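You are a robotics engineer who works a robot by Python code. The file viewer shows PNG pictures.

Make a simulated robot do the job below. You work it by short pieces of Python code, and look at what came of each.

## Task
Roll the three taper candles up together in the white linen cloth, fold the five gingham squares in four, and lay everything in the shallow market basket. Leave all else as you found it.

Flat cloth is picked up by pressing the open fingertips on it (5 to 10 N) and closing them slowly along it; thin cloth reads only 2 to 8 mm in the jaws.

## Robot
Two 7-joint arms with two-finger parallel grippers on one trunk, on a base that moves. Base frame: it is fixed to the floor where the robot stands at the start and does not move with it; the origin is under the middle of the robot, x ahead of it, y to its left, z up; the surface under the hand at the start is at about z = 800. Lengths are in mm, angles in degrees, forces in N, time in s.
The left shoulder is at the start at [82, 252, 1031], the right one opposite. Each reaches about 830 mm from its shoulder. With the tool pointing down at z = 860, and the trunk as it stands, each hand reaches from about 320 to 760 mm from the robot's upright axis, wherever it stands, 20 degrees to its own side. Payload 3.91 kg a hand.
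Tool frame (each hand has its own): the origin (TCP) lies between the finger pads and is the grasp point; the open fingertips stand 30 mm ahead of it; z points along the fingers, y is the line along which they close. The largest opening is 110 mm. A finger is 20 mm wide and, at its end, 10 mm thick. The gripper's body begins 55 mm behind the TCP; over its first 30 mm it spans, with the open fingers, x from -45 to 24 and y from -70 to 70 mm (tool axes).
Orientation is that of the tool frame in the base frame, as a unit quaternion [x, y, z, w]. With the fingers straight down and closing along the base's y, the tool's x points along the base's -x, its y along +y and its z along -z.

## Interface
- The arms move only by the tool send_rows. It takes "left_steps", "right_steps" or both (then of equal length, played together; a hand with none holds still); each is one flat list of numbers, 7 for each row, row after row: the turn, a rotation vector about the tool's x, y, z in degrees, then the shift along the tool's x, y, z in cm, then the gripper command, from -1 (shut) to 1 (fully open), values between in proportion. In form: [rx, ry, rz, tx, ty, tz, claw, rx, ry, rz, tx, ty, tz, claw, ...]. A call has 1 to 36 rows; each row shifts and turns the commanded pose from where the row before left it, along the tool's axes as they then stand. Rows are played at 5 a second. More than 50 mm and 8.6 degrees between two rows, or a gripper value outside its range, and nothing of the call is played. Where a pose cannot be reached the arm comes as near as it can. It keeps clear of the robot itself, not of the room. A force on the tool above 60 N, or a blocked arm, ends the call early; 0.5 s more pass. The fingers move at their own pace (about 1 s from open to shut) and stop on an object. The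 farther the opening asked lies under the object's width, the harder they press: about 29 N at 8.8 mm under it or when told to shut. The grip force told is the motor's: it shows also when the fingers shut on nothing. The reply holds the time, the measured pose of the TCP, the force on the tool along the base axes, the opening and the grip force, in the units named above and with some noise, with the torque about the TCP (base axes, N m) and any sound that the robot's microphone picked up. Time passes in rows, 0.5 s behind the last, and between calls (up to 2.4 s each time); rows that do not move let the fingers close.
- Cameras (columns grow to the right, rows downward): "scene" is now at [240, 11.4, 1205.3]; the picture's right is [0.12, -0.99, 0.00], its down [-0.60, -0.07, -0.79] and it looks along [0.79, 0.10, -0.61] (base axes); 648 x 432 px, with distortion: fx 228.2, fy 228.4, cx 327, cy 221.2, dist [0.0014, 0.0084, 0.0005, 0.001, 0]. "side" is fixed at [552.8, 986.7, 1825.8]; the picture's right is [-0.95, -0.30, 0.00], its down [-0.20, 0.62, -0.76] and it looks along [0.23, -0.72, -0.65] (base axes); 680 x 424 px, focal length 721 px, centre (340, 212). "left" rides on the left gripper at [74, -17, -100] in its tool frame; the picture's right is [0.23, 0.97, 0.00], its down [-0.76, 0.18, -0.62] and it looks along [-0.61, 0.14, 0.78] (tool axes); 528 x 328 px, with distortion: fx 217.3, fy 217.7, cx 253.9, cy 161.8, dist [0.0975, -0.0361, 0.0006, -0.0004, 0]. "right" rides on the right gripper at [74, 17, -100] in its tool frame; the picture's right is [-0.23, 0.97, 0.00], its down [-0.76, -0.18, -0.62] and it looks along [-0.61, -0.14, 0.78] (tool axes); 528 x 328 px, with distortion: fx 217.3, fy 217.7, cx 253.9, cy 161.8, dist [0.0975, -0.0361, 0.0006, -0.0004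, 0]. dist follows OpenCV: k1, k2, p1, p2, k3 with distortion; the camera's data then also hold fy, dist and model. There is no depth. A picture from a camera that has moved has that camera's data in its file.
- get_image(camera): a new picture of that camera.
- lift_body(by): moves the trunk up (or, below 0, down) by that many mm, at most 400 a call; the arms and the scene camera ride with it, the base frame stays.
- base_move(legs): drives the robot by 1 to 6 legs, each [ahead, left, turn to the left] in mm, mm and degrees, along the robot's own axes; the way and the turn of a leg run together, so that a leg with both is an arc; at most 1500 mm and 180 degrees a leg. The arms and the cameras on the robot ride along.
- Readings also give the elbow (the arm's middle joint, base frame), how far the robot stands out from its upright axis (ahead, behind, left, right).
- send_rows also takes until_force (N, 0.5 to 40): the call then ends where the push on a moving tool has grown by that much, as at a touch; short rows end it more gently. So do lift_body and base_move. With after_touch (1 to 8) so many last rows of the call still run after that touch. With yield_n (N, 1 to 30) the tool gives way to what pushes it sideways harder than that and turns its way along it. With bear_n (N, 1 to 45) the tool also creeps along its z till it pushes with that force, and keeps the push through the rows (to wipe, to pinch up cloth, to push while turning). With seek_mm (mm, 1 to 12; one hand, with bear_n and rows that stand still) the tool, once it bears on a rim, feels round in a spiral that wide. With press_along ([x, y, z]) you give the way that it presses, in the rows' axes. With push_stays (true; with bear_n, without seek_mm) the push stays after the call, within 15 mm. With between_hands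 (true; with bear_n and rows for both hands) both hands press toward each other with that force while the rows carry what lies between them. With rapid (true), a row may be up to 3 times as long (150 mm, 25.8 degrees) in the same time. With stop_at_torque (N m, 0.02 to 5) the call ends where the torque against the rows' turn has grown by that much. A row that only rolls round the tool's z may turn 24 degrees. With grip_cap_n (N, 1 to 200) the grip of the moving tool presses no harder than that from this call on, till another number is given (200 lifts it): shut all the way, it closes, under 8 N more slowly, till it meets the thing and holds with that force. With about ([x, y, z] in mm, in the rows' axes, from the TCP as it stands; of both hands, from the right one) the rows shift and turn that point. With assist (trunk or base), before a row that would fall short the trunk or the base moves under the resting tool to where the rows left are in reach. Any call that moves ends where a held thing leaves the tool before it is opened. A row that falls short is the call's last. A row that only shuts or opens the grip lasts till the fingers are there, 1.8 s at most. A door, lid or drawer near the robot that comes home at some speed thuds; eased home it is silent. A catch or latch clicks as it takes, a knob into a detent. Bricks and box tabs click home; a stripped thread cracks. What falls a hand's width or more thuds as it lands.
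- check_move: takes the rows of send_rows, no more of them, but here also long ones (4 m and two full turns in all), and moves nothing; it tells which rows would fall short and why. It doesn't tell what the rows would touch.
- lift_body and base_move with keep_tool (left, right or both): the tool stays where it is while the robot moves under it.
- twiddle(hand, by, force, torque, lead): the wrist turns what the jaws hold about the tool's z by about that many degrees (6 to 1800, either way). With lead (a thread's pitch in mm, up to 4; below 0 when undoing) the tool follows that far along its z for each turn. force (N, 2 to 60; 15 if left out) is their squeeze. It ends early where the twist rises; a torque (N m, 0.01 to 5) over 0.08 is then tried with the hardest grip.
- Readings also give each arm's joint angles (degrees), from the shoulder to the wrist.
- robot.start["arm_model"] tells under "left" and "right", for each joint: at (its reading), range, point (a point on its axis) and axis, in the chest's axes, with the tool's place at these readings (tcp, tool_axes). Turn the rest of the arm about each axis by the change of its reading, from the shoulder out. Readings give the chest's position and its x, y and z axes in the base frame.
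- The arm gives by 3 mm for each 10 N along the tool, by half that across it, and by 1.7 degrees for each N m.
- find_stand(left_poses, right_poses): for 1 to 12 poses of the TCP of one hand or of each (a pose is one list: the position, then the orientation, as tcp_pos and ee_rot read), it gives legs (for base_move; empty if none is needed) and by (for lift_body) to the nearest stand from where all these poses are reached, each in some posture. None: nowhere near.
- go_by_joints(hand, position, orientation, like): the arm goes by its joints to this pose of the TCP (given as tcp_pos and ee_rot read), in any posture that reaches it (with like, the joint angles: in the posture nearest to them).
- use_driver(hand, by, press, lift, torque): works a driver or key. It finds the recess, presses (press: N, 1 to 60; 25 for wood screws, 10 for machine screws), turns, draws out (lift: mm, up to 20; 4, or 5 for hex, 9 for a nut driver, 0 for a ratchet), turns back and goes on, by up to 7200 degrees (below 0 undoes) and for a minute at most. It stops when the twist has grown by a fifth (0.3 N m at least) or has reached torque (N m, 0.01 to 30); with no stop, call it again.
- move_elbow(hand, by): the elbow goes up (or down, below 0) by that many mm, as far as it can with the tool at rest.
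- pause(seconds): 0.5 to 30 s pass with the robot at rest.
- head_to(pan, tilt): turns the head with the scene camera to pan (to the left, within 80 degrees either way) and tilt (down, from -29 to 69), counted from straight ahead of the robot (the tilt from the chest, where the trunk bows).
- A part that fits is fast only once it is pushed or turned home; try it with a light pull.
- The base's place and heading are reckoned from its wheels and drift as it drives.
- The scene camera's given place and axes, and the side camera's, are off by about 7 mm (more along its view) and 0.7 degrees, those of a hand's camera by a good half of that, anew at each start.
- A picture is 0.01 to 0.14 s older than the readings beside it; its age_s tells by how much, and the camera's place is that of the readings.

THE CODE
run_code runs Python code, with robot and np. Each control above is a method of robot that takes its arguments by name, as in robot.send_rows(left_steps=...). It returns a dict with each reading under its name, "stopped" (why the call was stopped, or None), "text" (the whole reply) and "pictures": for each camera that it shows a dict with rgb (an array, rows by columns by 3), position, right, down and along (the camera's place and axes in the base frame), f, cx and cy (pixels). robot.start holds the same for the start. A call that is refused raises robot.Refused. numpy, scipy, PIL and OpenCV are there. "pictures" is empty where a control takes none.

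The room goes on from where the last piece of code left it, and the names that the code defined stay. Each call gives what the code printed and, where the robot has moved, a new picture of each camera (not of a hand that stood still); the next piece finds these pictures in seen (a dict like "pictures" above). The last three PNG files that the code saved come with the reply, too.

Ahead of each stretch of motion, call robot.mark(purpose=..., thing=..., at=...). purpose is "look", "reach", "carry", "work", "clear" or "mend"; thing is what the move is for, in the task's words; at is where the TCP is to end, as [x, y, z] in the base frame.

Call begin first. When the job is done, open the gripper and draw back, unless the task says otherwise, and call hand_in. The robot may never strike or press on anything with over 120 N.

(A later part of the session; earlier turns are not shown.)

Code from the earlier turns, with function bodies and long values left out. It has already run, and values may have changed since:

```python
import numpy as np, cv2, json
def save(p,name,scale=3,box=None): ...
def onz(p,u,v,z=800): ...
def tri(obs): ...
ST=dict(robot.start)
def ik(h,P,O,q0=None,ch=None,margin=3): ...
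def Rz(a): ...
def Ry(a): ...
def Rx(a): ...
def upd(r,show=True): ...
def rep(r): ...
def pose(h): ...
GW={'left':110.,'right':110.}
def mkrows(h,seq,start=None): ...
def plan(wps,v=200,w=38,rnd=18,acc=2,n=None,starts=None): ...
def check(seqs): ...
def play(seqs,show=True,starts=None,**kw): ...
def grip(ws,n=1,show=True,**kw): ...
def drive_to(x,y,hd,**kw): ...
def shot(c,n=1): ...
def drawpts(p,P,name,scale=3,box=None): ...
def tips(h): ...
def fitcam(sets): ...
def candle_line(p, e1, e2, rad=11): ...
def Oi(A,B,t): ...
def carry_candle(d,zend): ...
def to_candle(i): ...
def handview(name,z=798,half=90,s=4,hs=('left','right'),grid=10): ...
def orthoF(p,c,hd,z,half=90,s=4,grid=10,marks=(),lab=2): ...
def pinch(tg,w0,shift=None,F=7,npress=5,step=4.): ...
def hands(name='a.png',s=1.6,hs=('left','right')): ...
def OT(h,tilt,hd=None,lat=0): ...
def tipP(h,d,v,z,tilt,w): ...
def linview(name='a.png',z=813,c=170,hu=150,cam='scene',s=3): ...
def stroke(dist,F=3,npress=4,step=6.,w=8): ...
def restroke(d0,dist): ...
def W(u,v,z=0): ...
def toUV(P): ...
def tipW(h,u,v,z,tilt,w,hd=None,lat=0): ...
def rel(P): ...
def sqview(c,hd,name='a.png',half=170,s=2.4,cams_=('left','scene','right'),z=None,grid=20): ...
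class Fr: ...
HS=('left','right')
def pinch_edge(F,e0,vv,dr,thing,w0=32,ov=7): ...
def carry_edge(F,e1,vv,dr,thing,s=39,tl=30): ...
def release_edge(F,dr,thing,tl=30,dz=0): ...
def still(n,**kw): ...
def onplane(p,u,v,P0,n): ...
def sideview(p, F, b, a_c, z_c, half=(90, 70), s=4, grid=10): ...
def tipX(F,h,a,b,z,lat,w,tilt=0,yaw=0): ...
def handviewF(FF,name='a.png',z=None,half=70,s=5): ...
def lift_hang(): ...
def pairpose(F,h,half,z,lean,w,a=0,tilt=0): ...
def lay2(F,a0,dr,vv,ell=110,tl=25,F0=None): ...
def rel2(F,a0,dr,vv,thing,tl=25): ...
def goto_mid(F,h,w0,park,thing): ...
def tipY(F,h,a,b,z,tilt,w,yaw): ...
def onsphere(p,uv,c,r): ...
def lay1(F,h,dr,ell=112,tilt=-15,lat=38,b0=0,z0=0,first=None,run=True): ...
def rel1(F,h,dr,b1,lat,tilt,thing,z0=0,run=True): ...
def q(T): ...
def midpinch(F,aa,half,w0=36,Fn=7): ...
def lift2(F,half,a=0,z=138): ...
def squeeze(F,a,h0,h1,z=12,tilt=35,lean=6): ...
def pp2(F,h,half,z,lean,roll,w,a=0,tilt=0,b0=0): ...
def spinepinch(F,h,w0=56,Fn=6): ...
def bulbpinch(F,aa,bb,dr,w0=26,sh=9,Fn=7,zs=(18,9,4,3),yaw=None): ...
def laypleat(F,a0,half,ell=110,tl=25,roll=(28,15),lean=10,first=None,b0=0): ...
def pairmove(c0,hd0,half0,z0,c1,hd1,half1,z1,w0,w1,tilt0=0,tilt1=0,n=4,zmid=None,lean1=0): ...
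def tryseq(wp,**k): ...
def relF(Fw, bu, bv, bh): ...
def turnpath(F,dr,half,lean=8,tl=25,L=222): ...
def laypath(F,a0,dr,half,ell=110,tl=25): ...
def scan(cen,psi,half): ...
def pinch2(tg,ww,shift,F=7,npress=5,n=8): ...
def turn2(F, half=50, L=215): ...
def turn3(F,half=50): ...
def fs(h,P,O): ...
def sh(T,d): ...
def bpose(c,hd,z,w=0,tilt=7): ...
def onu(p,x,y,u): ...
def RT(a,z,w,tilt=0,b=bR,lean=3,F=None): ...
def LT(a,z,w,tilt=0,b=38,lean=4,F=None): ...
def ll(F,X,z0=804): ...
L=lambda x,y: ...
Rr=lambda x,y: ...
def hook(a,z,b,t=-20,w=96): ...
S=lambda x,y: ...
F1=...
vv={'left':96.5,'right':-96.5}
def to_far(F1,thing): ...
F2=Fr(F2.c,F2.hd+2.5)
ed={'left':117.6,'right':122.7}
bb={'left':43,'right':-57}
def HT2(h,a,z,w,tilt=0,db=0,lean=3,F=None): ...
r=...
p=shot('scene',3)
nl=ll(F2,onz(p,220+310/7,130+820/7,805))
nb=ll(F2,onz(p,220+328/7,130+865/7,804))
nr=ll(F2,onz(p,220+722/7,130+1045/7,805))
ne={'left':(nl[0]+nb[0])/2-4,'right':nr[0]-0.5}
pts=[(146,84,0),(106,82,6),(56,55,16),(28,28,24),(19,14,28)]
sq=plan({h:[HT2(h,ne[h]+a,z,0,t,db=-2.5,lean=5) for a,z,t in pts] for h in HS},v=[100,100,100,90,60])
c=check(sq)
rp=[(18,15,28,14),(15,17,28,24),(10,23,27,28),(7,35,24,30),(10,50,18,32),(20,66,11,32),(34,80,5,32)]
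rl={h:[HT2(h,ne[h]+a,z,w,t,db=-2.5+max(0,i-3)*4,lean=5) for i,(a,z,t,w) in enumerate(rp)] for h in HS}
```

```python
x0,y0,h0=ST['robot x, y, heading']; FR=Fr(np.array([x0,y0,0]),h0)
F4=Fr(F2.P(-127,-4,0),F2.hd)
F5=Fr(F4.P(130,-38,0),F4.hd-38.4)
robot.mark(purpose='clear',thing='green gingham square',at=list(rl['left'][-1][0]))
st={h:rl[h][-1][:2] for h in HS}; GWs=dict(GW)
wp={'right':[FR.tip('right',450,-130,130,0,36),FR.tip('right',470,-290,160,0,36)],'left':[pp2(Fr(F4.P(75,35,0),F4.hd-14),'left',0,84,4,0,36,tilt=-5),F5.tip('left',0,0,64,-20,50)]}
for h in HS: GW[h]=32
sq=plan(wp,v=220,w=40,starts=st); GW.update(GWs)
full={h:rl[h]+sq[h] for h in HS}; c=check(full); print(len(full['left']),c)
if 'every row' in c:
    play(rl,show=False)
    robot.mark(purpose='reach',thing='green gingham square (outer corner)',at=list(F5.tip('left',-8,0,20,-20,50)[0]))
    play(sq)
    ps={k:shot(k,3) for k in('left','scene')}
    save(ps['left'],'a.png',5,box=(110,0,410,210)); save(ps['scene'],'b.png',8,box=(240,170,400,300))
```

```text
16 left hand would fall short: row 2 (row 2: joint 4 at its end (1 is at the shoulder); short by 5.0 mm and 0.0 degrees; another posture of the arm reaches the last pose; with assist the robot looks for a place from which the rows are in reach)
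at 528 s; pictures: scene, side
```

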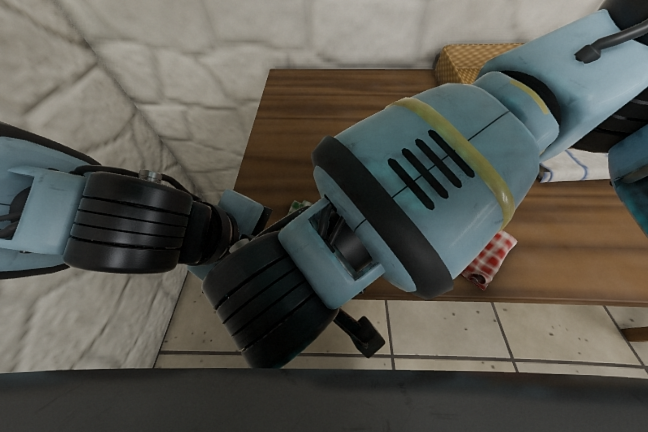

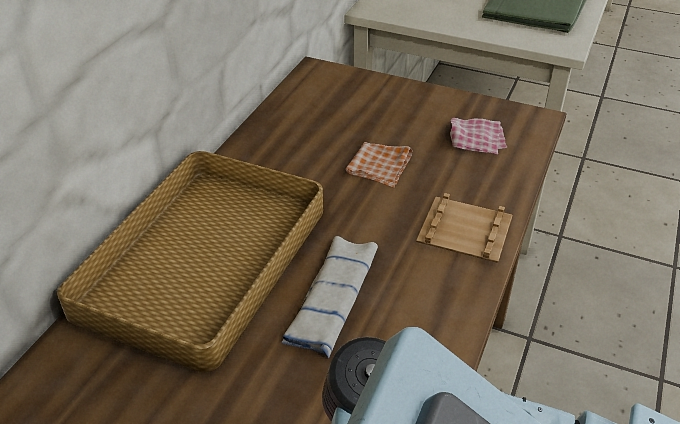

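```python
rp=[(18,15,27,14),(15,17,25,24),(10,23,23,28),(7,35,20,30),(10,50,15,32),(20,66,9,32),(34,80,4,32)]
rl={h:[HT2(h,ne[h]+a,z,w,t,db=-2.5+max(0,i-3)*4,lean=5) for i,(a,z,t,w) in enumerate(rp)] for h in HS}
st={h:rl[h][-1][:2] for h in HS}; GWs=dict(GW)
for h in HS: GW[h]=32
sq=plan(wp,v=220,w=40,starts=st); GW.update(GWs)
full={h:rl[h]+sq[h] for h in HS}; c=check(full); print(len(full['left']),c)
if 'every row' in c:
    play(rl,show=False)
    robot.mark(purpose='reach',thing='green gingham square (outer corner)',at=list(F5.tip('left',-8,0,20,-20,50)[0]))
    play(sq)
    ps={k:shot(k,3) for k in('left','scene')}
    save(ps['left'],'a.png',5,box=(110,0,410,210)); save(ps['scene'],'b.png',8,box=(240,170,400,300))
```

```text
16 every row is in reach
t=532.4 stop=None
  l [757.9, 644.2, 896.5] w=48.8 gf=0.0 F=[-1.3, -1.0, -0.1] T=[0.16, -0.16, -0.07]
  r [733.2, 392.4, 987.7] w=34.7 gf=0.1 F=[0.4, 0.3, -0.4] T=[-0.04, 0.05, 0.0]
  left joints allow a turn about the tool's z of: [90.0, -200.0]
  right joints allow a turn about the tool's z of: [210.0, -140.0]
  stops so far: 1
at 532 s; pictures: scene, right, left, side, a.png, b.png
```

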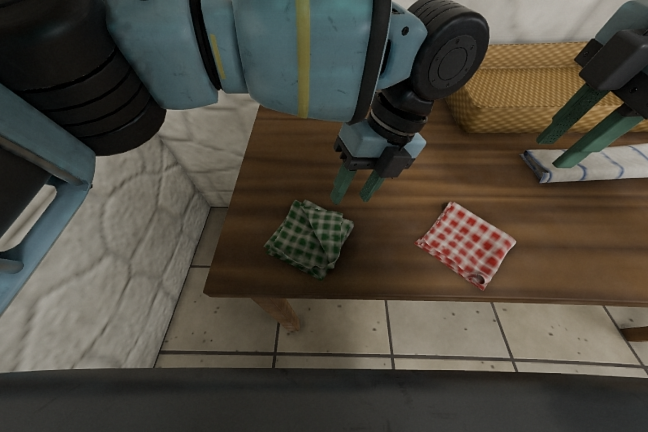

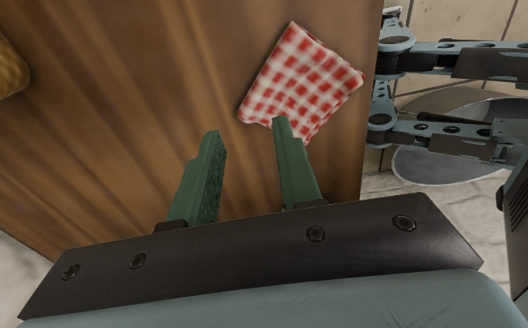

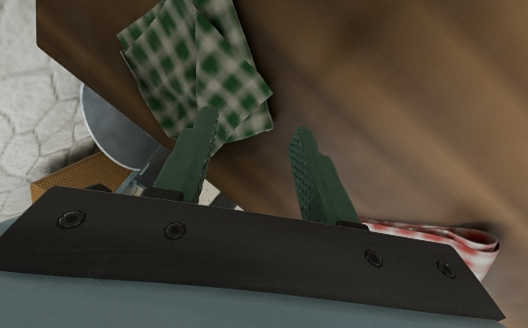

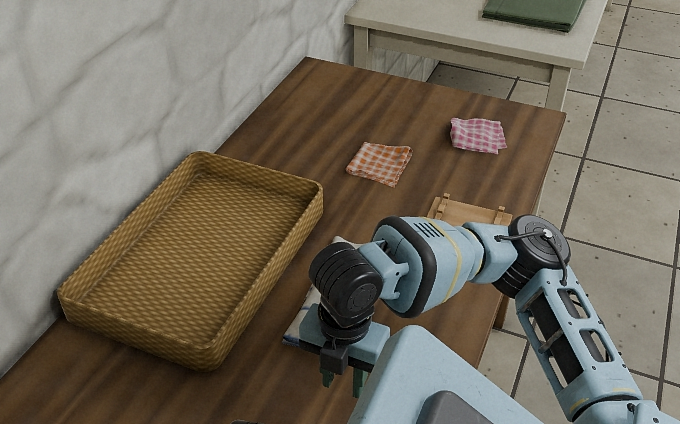

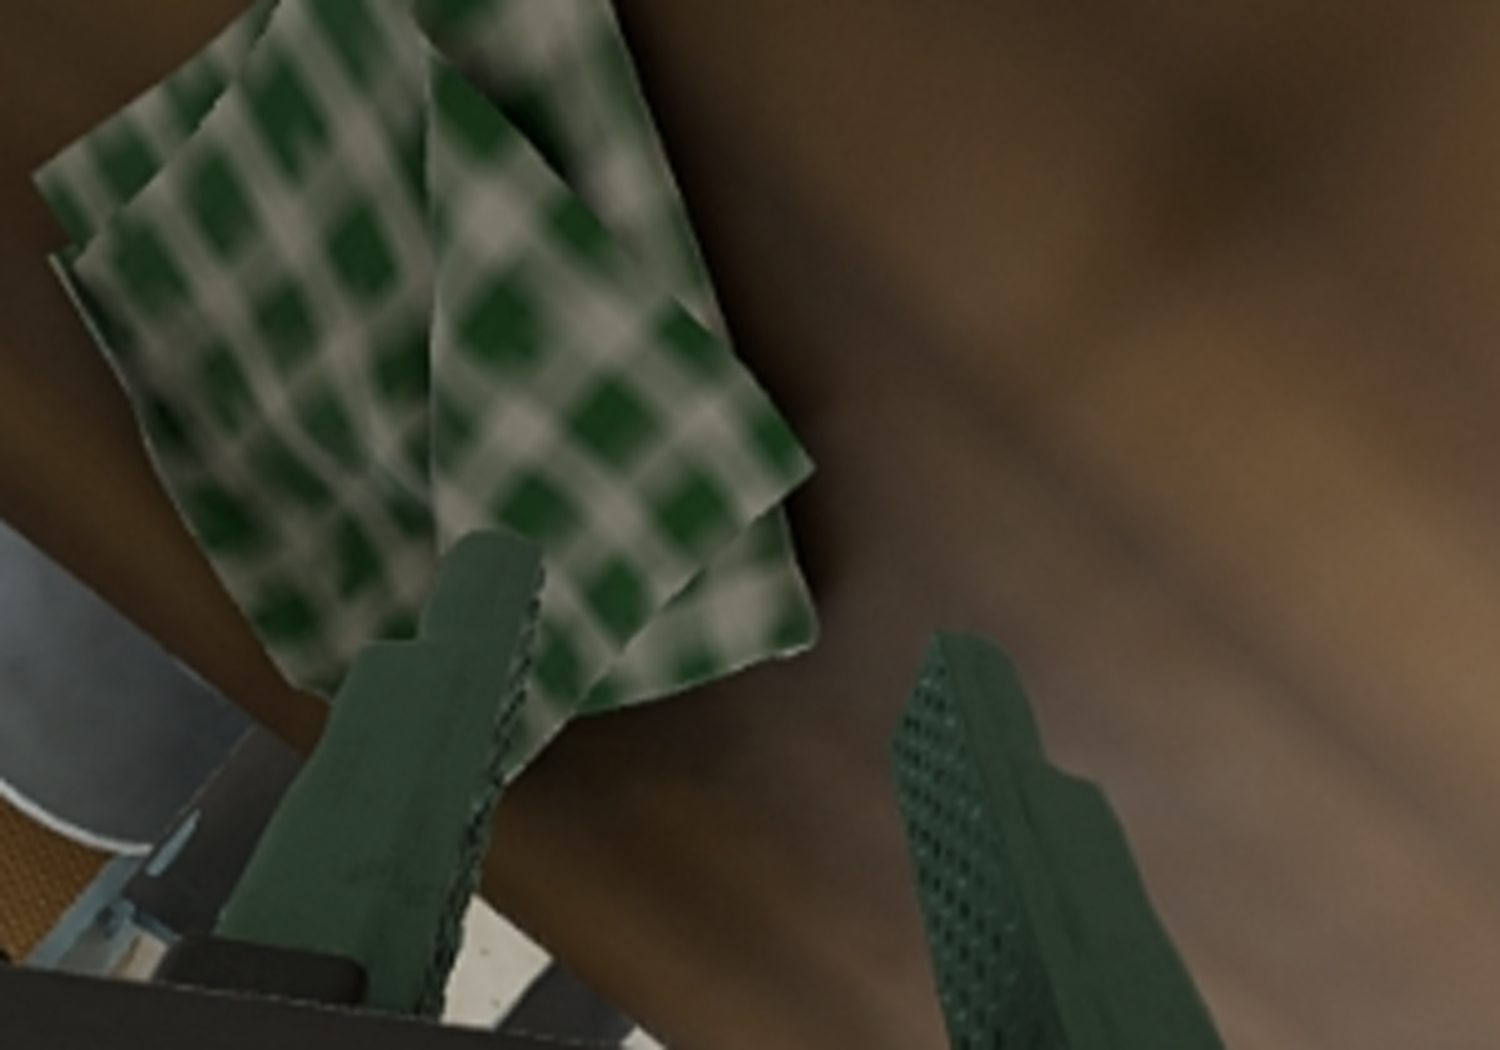

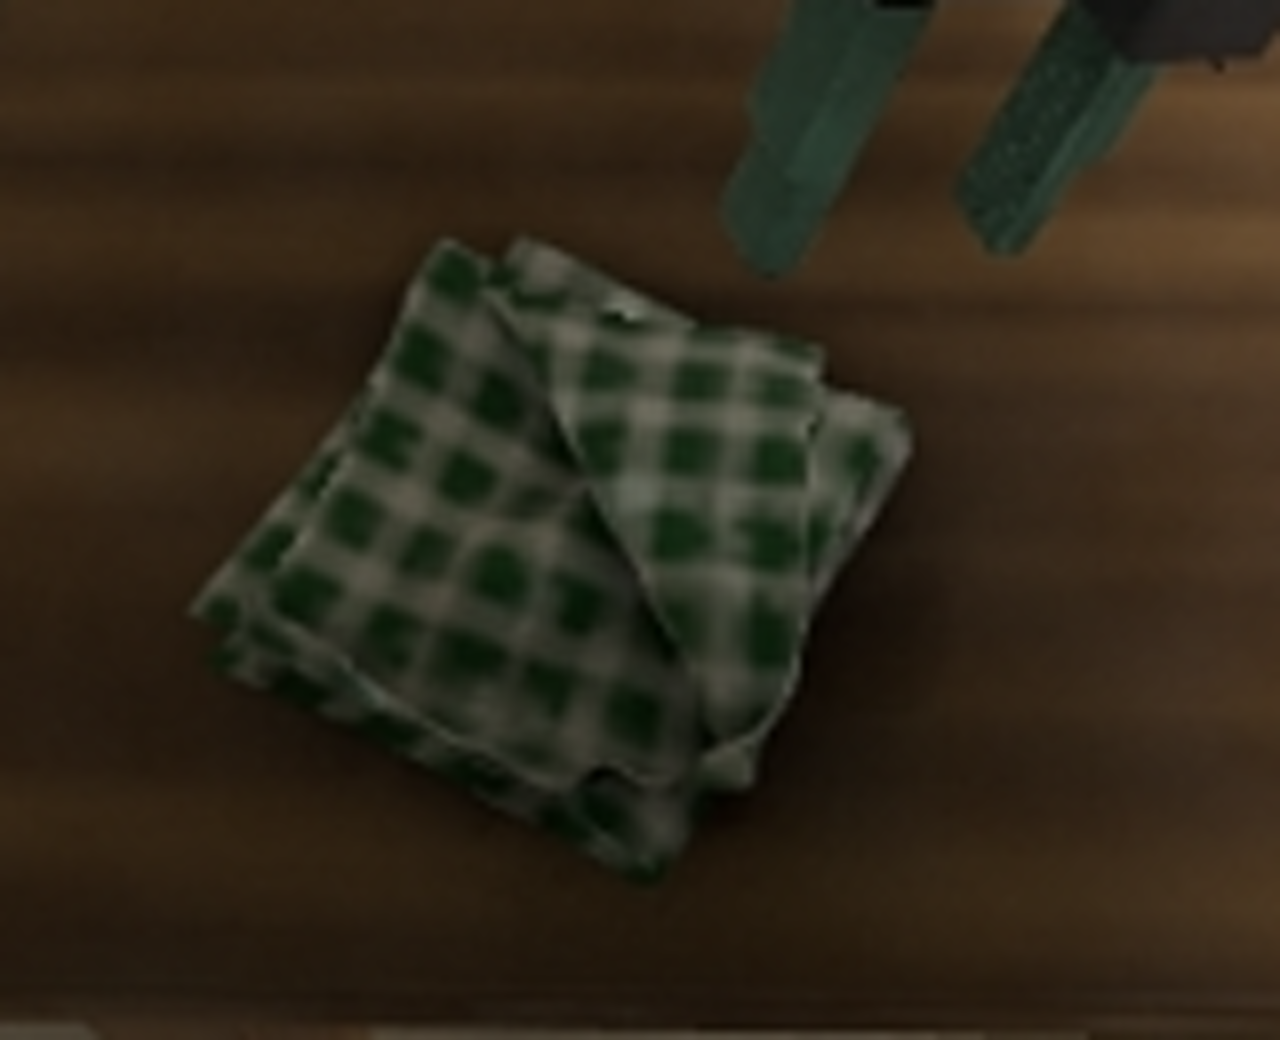

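```python
L=lambda x,y:(ps['left'],110+x/5,y/5); S=lambda x,y:(ps['scene'],240+x/8,170+y/8)
for nm,o in dict(corner=[L(816,466),S(824,347)],chk1=[L(695,512),S(785,385)],chk2=[L(612,418),S(700,380)],chk3=[L(537,508),S(698,450)],chk4=[L(502,322),S(603,372)],foldR=[L(818,635),S(908,420)],nl=[L(33,178),S(188,612)],nl3=[L(75,263),S(262,592)]).items():
    X,e=tri(o); print(nm,'F5',ll(F5,X),'F4',ll(F4,X),np.round(e,1))
print([ll(F5,onz(*L(x,y),813)) for x,y in((615,0),(735,350),(783,505),(818,635))])
```

```text
corner F5 [-3.7  7.1 12.7] F4 [131.5 -30.2  12.7] [1.2 1.2]
chk1 F5 [-19.2  -4.   20.7] F4 [112.5 -29.2  20.7] [1.5 1.5]
chk2 F5 [-36.5   5.4  19.5] F4 [104.7 -11.1  19.5] [1.4 1.4]
chk3 F5 [-45.4 -13.1  22.2] F4 [ 86.3 -20.1  22.2] [2.4 2.4]
chk4 F5 [-56.6  14.4  21.3] F4 [94.6  8.4 21.3] [0.8 0.8]
foldR F5 [  5.4 -20.   14.3] F4 [121.8 -57.   14.3] [1.4 1.4]
nl F5 [-162.7    1.5    0.4] F4 [ 3.4 64.2  0.4] [0.9 0.9]
nl3 F5 [-145.1   -6.1   11.5] F4 [12.5 47.4 11.5] [0.9 0.9]
[array([-50.6,  56.5,   9. ]), array([-23.2,  19.1,   9. ]), array([-9.1, -1.7,  9. ]), array([  3.5, -22.1,   9. ])]
at 532 s; pictures: none, as the robot has not moved
```

```python
robot.mark(purpose='work',thing='green gingham square (turn the outer corner over)',at=list(F5.tip('left',-151,0,12,25,0)[0]))
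s1=[hook(20,44,5,-20,70),hook(14,30,9,-20,88),hook(10,17,12),hook(8,7,12),hook(5,4.5,12),hook(-2,4.5,12),hook(-8,4.5,12),hook(-10.5,7,12),hook(-12.5,13,12),hook(-16.5,20,11),hook(-23,27,10),hook(-31,31,8)]
c=check({'left':s1}); print(c)
if 'every row' in c:
    play({'left':s1})
    pl=shot('left',3); pc=shot('scene',3)
    save(pl,'a.png',6,box=(180,20,400,210)); save(pc,'b.png',8,box=(240,160,400,300))
```

```text
every row is in reach
t=535.2 stop=None
  l [745.0, 718.3, 880.3] w=96.3 gf=0.1 F=[-1.0, -0.8, -0.1] T=[0.12, -0.13, -0.06]
  r [733.2, 393.2, 988.1] w=34.7 gf=0.2 F=[0.1, 0.3, -0.2] T=[-0.03, 0.02, 0.0]
  left joints allow a turn about the tool's z of: [100.0, -260.0]
  stops so far: 1
at 535 s; pictures: scene, left, side, a.png, b.png
```

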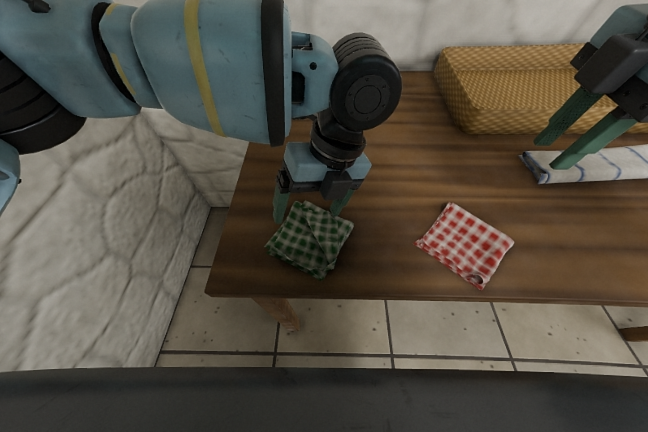

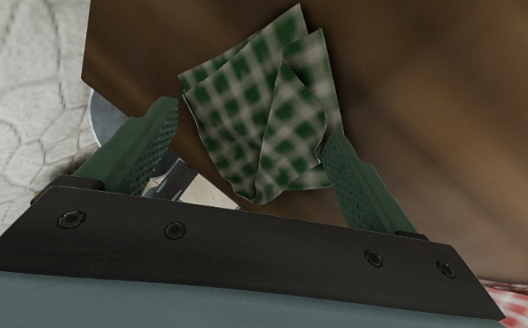

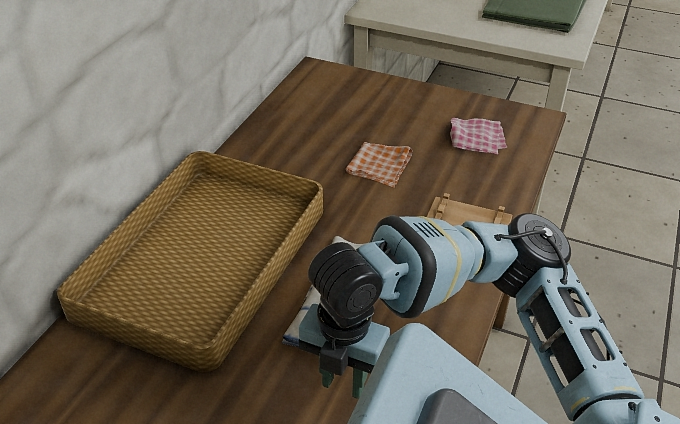

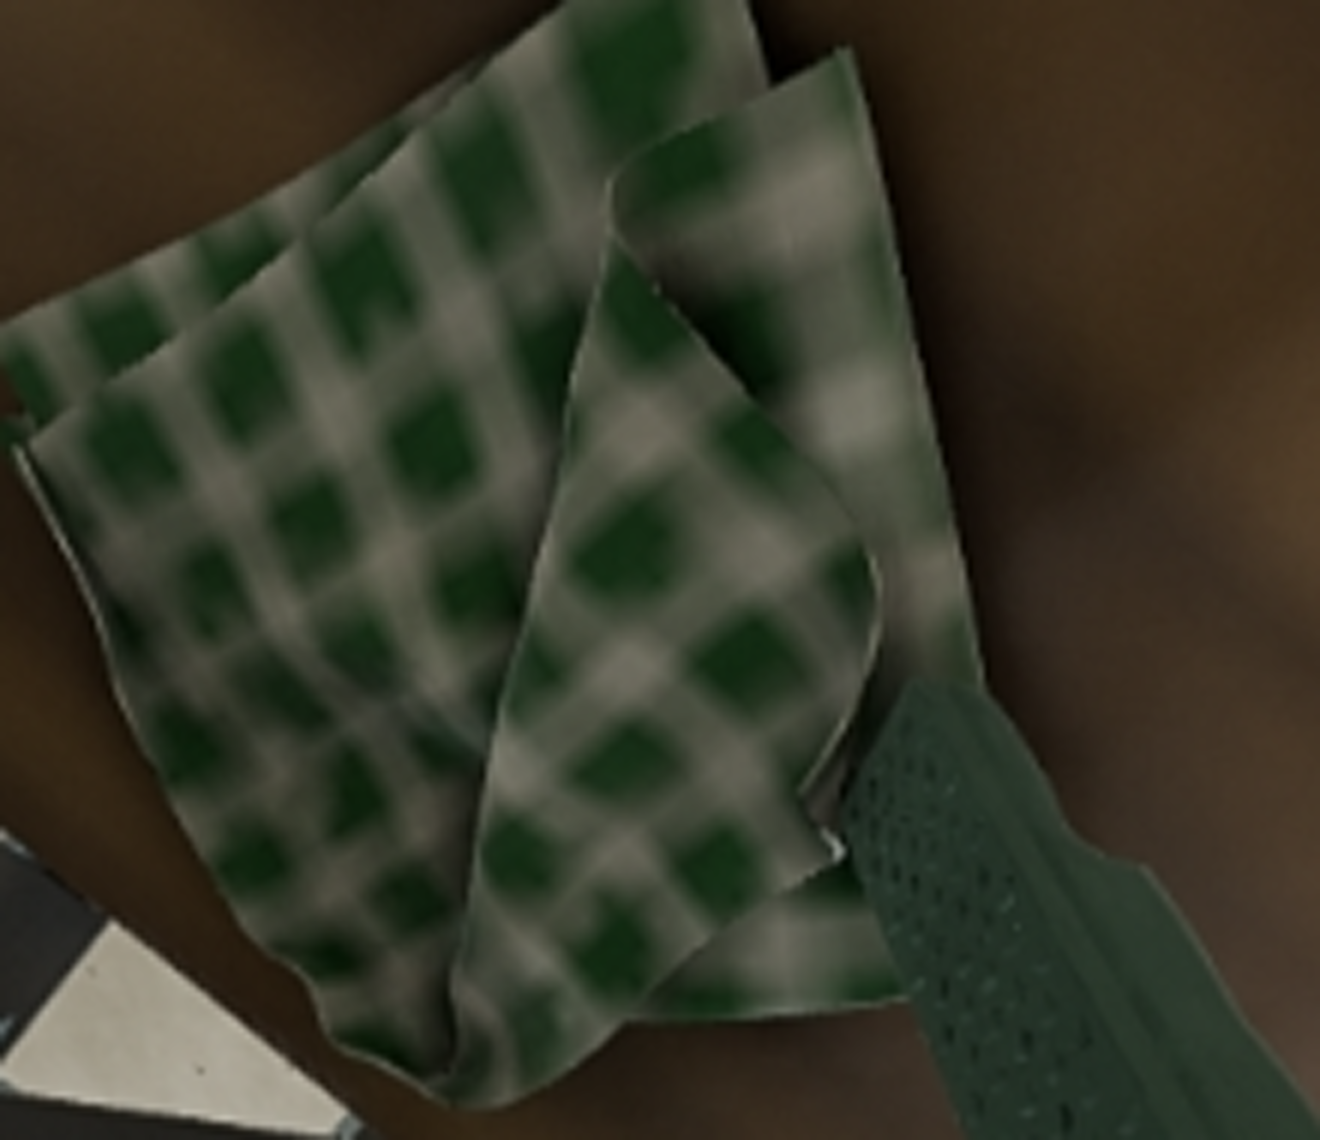

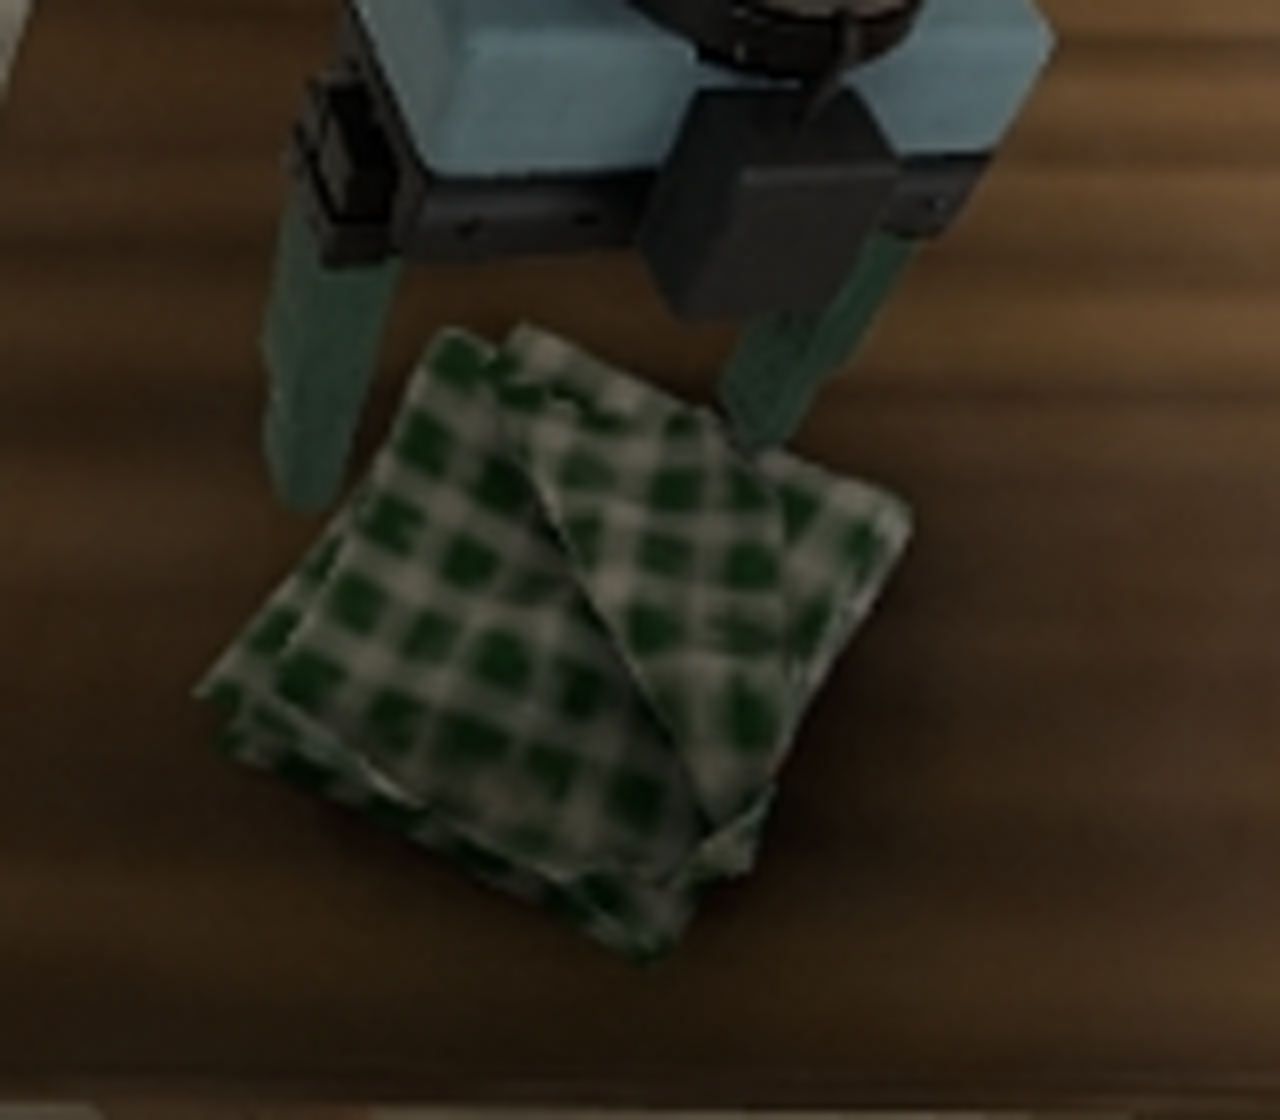

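```python
X,e=tri([(pl,180+800/6,20+798/6),(pc,240+735/8,160+445/8)]); print(ll(F5,X),e)
s2=[hook(-32,28,6,-20,78),hook(-33,26,5,-20,58),hook(-34,25,5,-20,38),hook(-35,25,5,-20,20),hook(-35,25,5,-20,6),hook(-35,25,5,-20,0),hook(-35,25,5,-20,0)]
play({'left':s2})
sq=plan({'left':[F5.tip('left',a,b,z,t,0) for a,b,z,t in[(-54,4,43,-12),(-84,1,49,0)]]},v=80); c=check(sq); print(c)
play(sq); save(shot('left',2),'b.png',3); save(shot('scene',2),'c.png',8,box=(240,160,400,300))
```

```text
[-31.7  -1.4  32.8] [2.6237291436098777, 2.6237291436098404]
t=536.9 stop=None
  l [753.4, 679.5, 858.3] w=1.0 gf=19.3 F=[-1.1, -0.7, -0.2] T=[0.1, -0.13, -0.08]
  r [733.1, 393.3, 988.1] w=34.7 gf=0.0 F=[0.2, 0.3, -0.2] T=[-0.03, 0.03, 0.0]
  left joints allow a turn about the tool's z of: [90.0, -260.0]
  stops so far: 1
every row is in reach
t=538.4 stop=None
  l [733.4, 735.0, 883.0] w=1.0 gf=19.3 F=[-0.7, -0.3, 0.0] T=[0.07, -0.09, -0.02]
  r [733.1, 393.4, 988.2] w=34.7 gf=0.0 F=[0.1, 0.4, -0.2] T=[-0.05, 0.02, 0.0]
  left joints allow a turn about the tool's z of: [100.0, -260.0]
  stops so far: 1
at 538 s; pictures: scene, left, side, b.png, c.png
```

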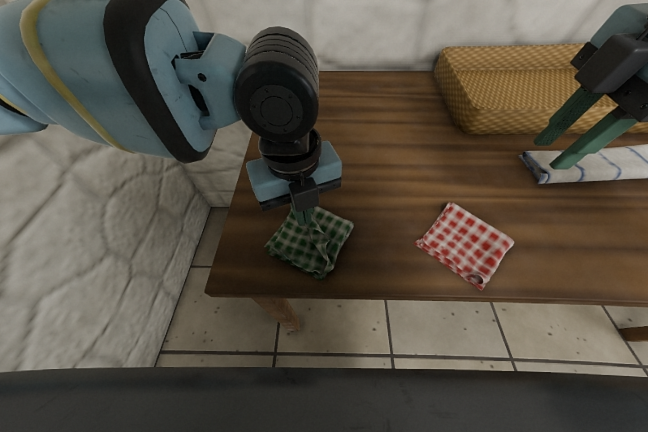

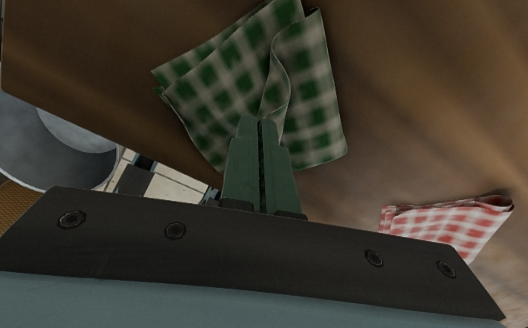

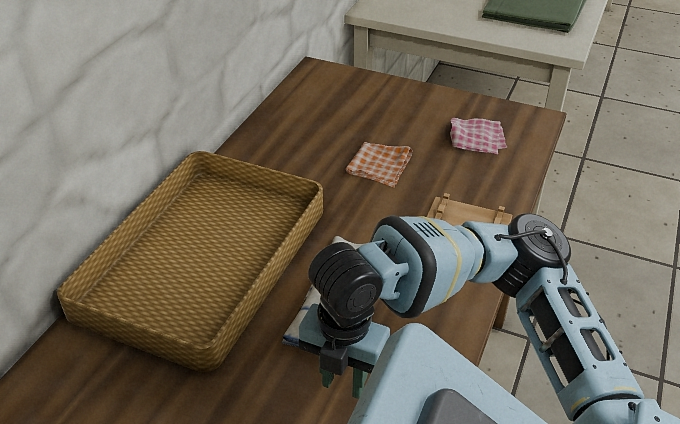

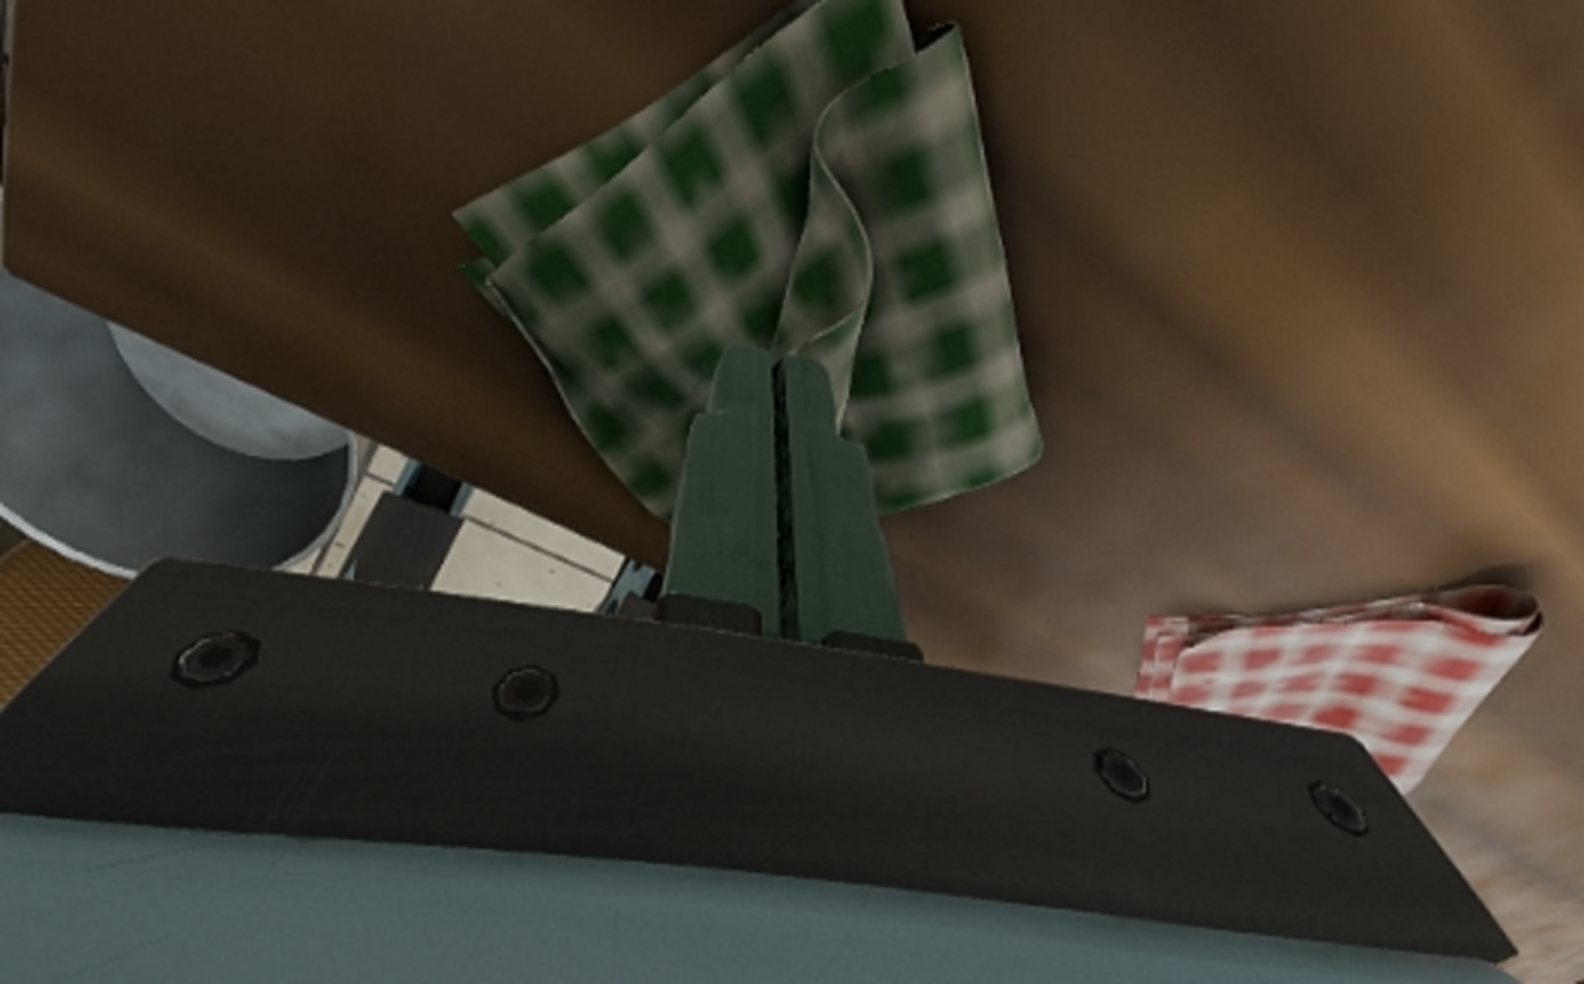

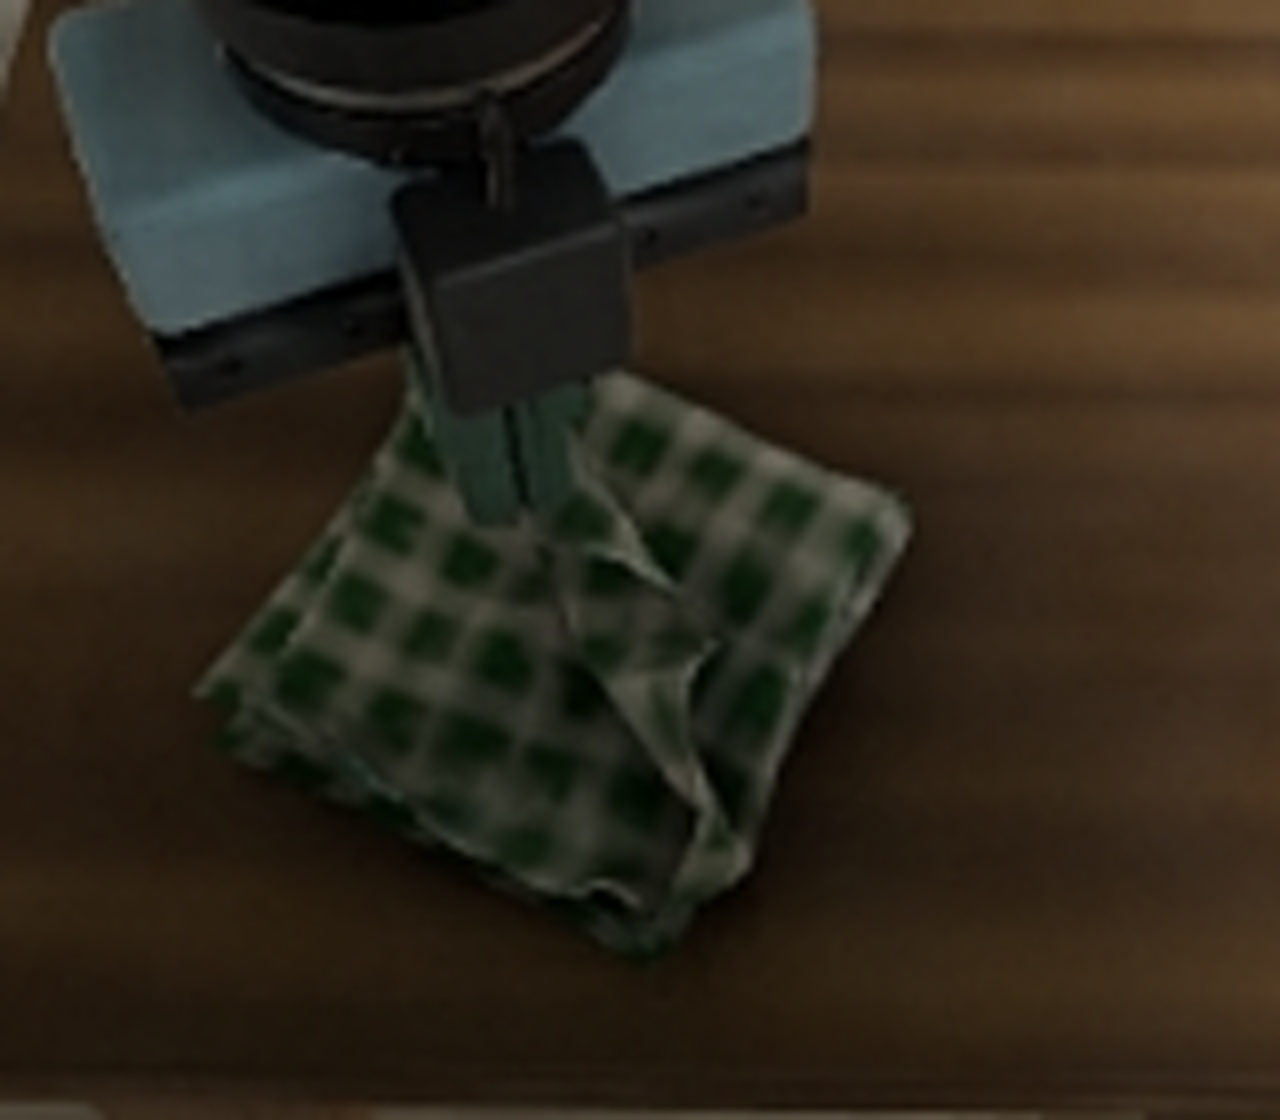

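```python
sq=plan({'left':[F5.tip('left',a,b,z,t,0) for a,b,z,t in[(-118,-1,40,12),(-140,-3,25,21),(-150,-4,14,25)]]},v=[90,80,50])
rl=[F5.tip('left',a,-4,z,t,w) for a,z,t,w in[(-151,15,25,12),(-154,18,25,22),(-159,24,24,27),(-162,36,21,30),(-159,52,15,32),(-150,70,9,34),(-138,90,3,36)]]
c=check({'left':sq['left']+rl}); print(c)
if 'every row' in c:
    play(sq,show=False)
    robot.mark(purpose='clear',thing='green gingham square',at=list(rl[-1][0]))
    play({'left':rl})
    pl=shot('left',2); save(pl,'b.png',3); save(shot('scene',2),'c.png',8,box=(240,160,400,300)); pr=shot('right',2); save(pr,'a.png',3)
```

```text
every row is in reach
t=542.3 stop=None
  l [712.5, 786.8, 924.1] w=36.8 gf=0.0 F=[-0.8, -0.5, -0.3] T=[0.07, -0.09, -0.01]
  r [733.1, 393.6, 987.9] w=34.7 gf=0.2 F=[0.4, 0.5, -0.1] T=[-0.06, 0.05, 0.0]
  left joints allow a turn about the tool's z of: [100.0, -250.0]
  stops so far: 1
at 542 s; pictures: scene, left, side, b.png, c.png, a.png
```

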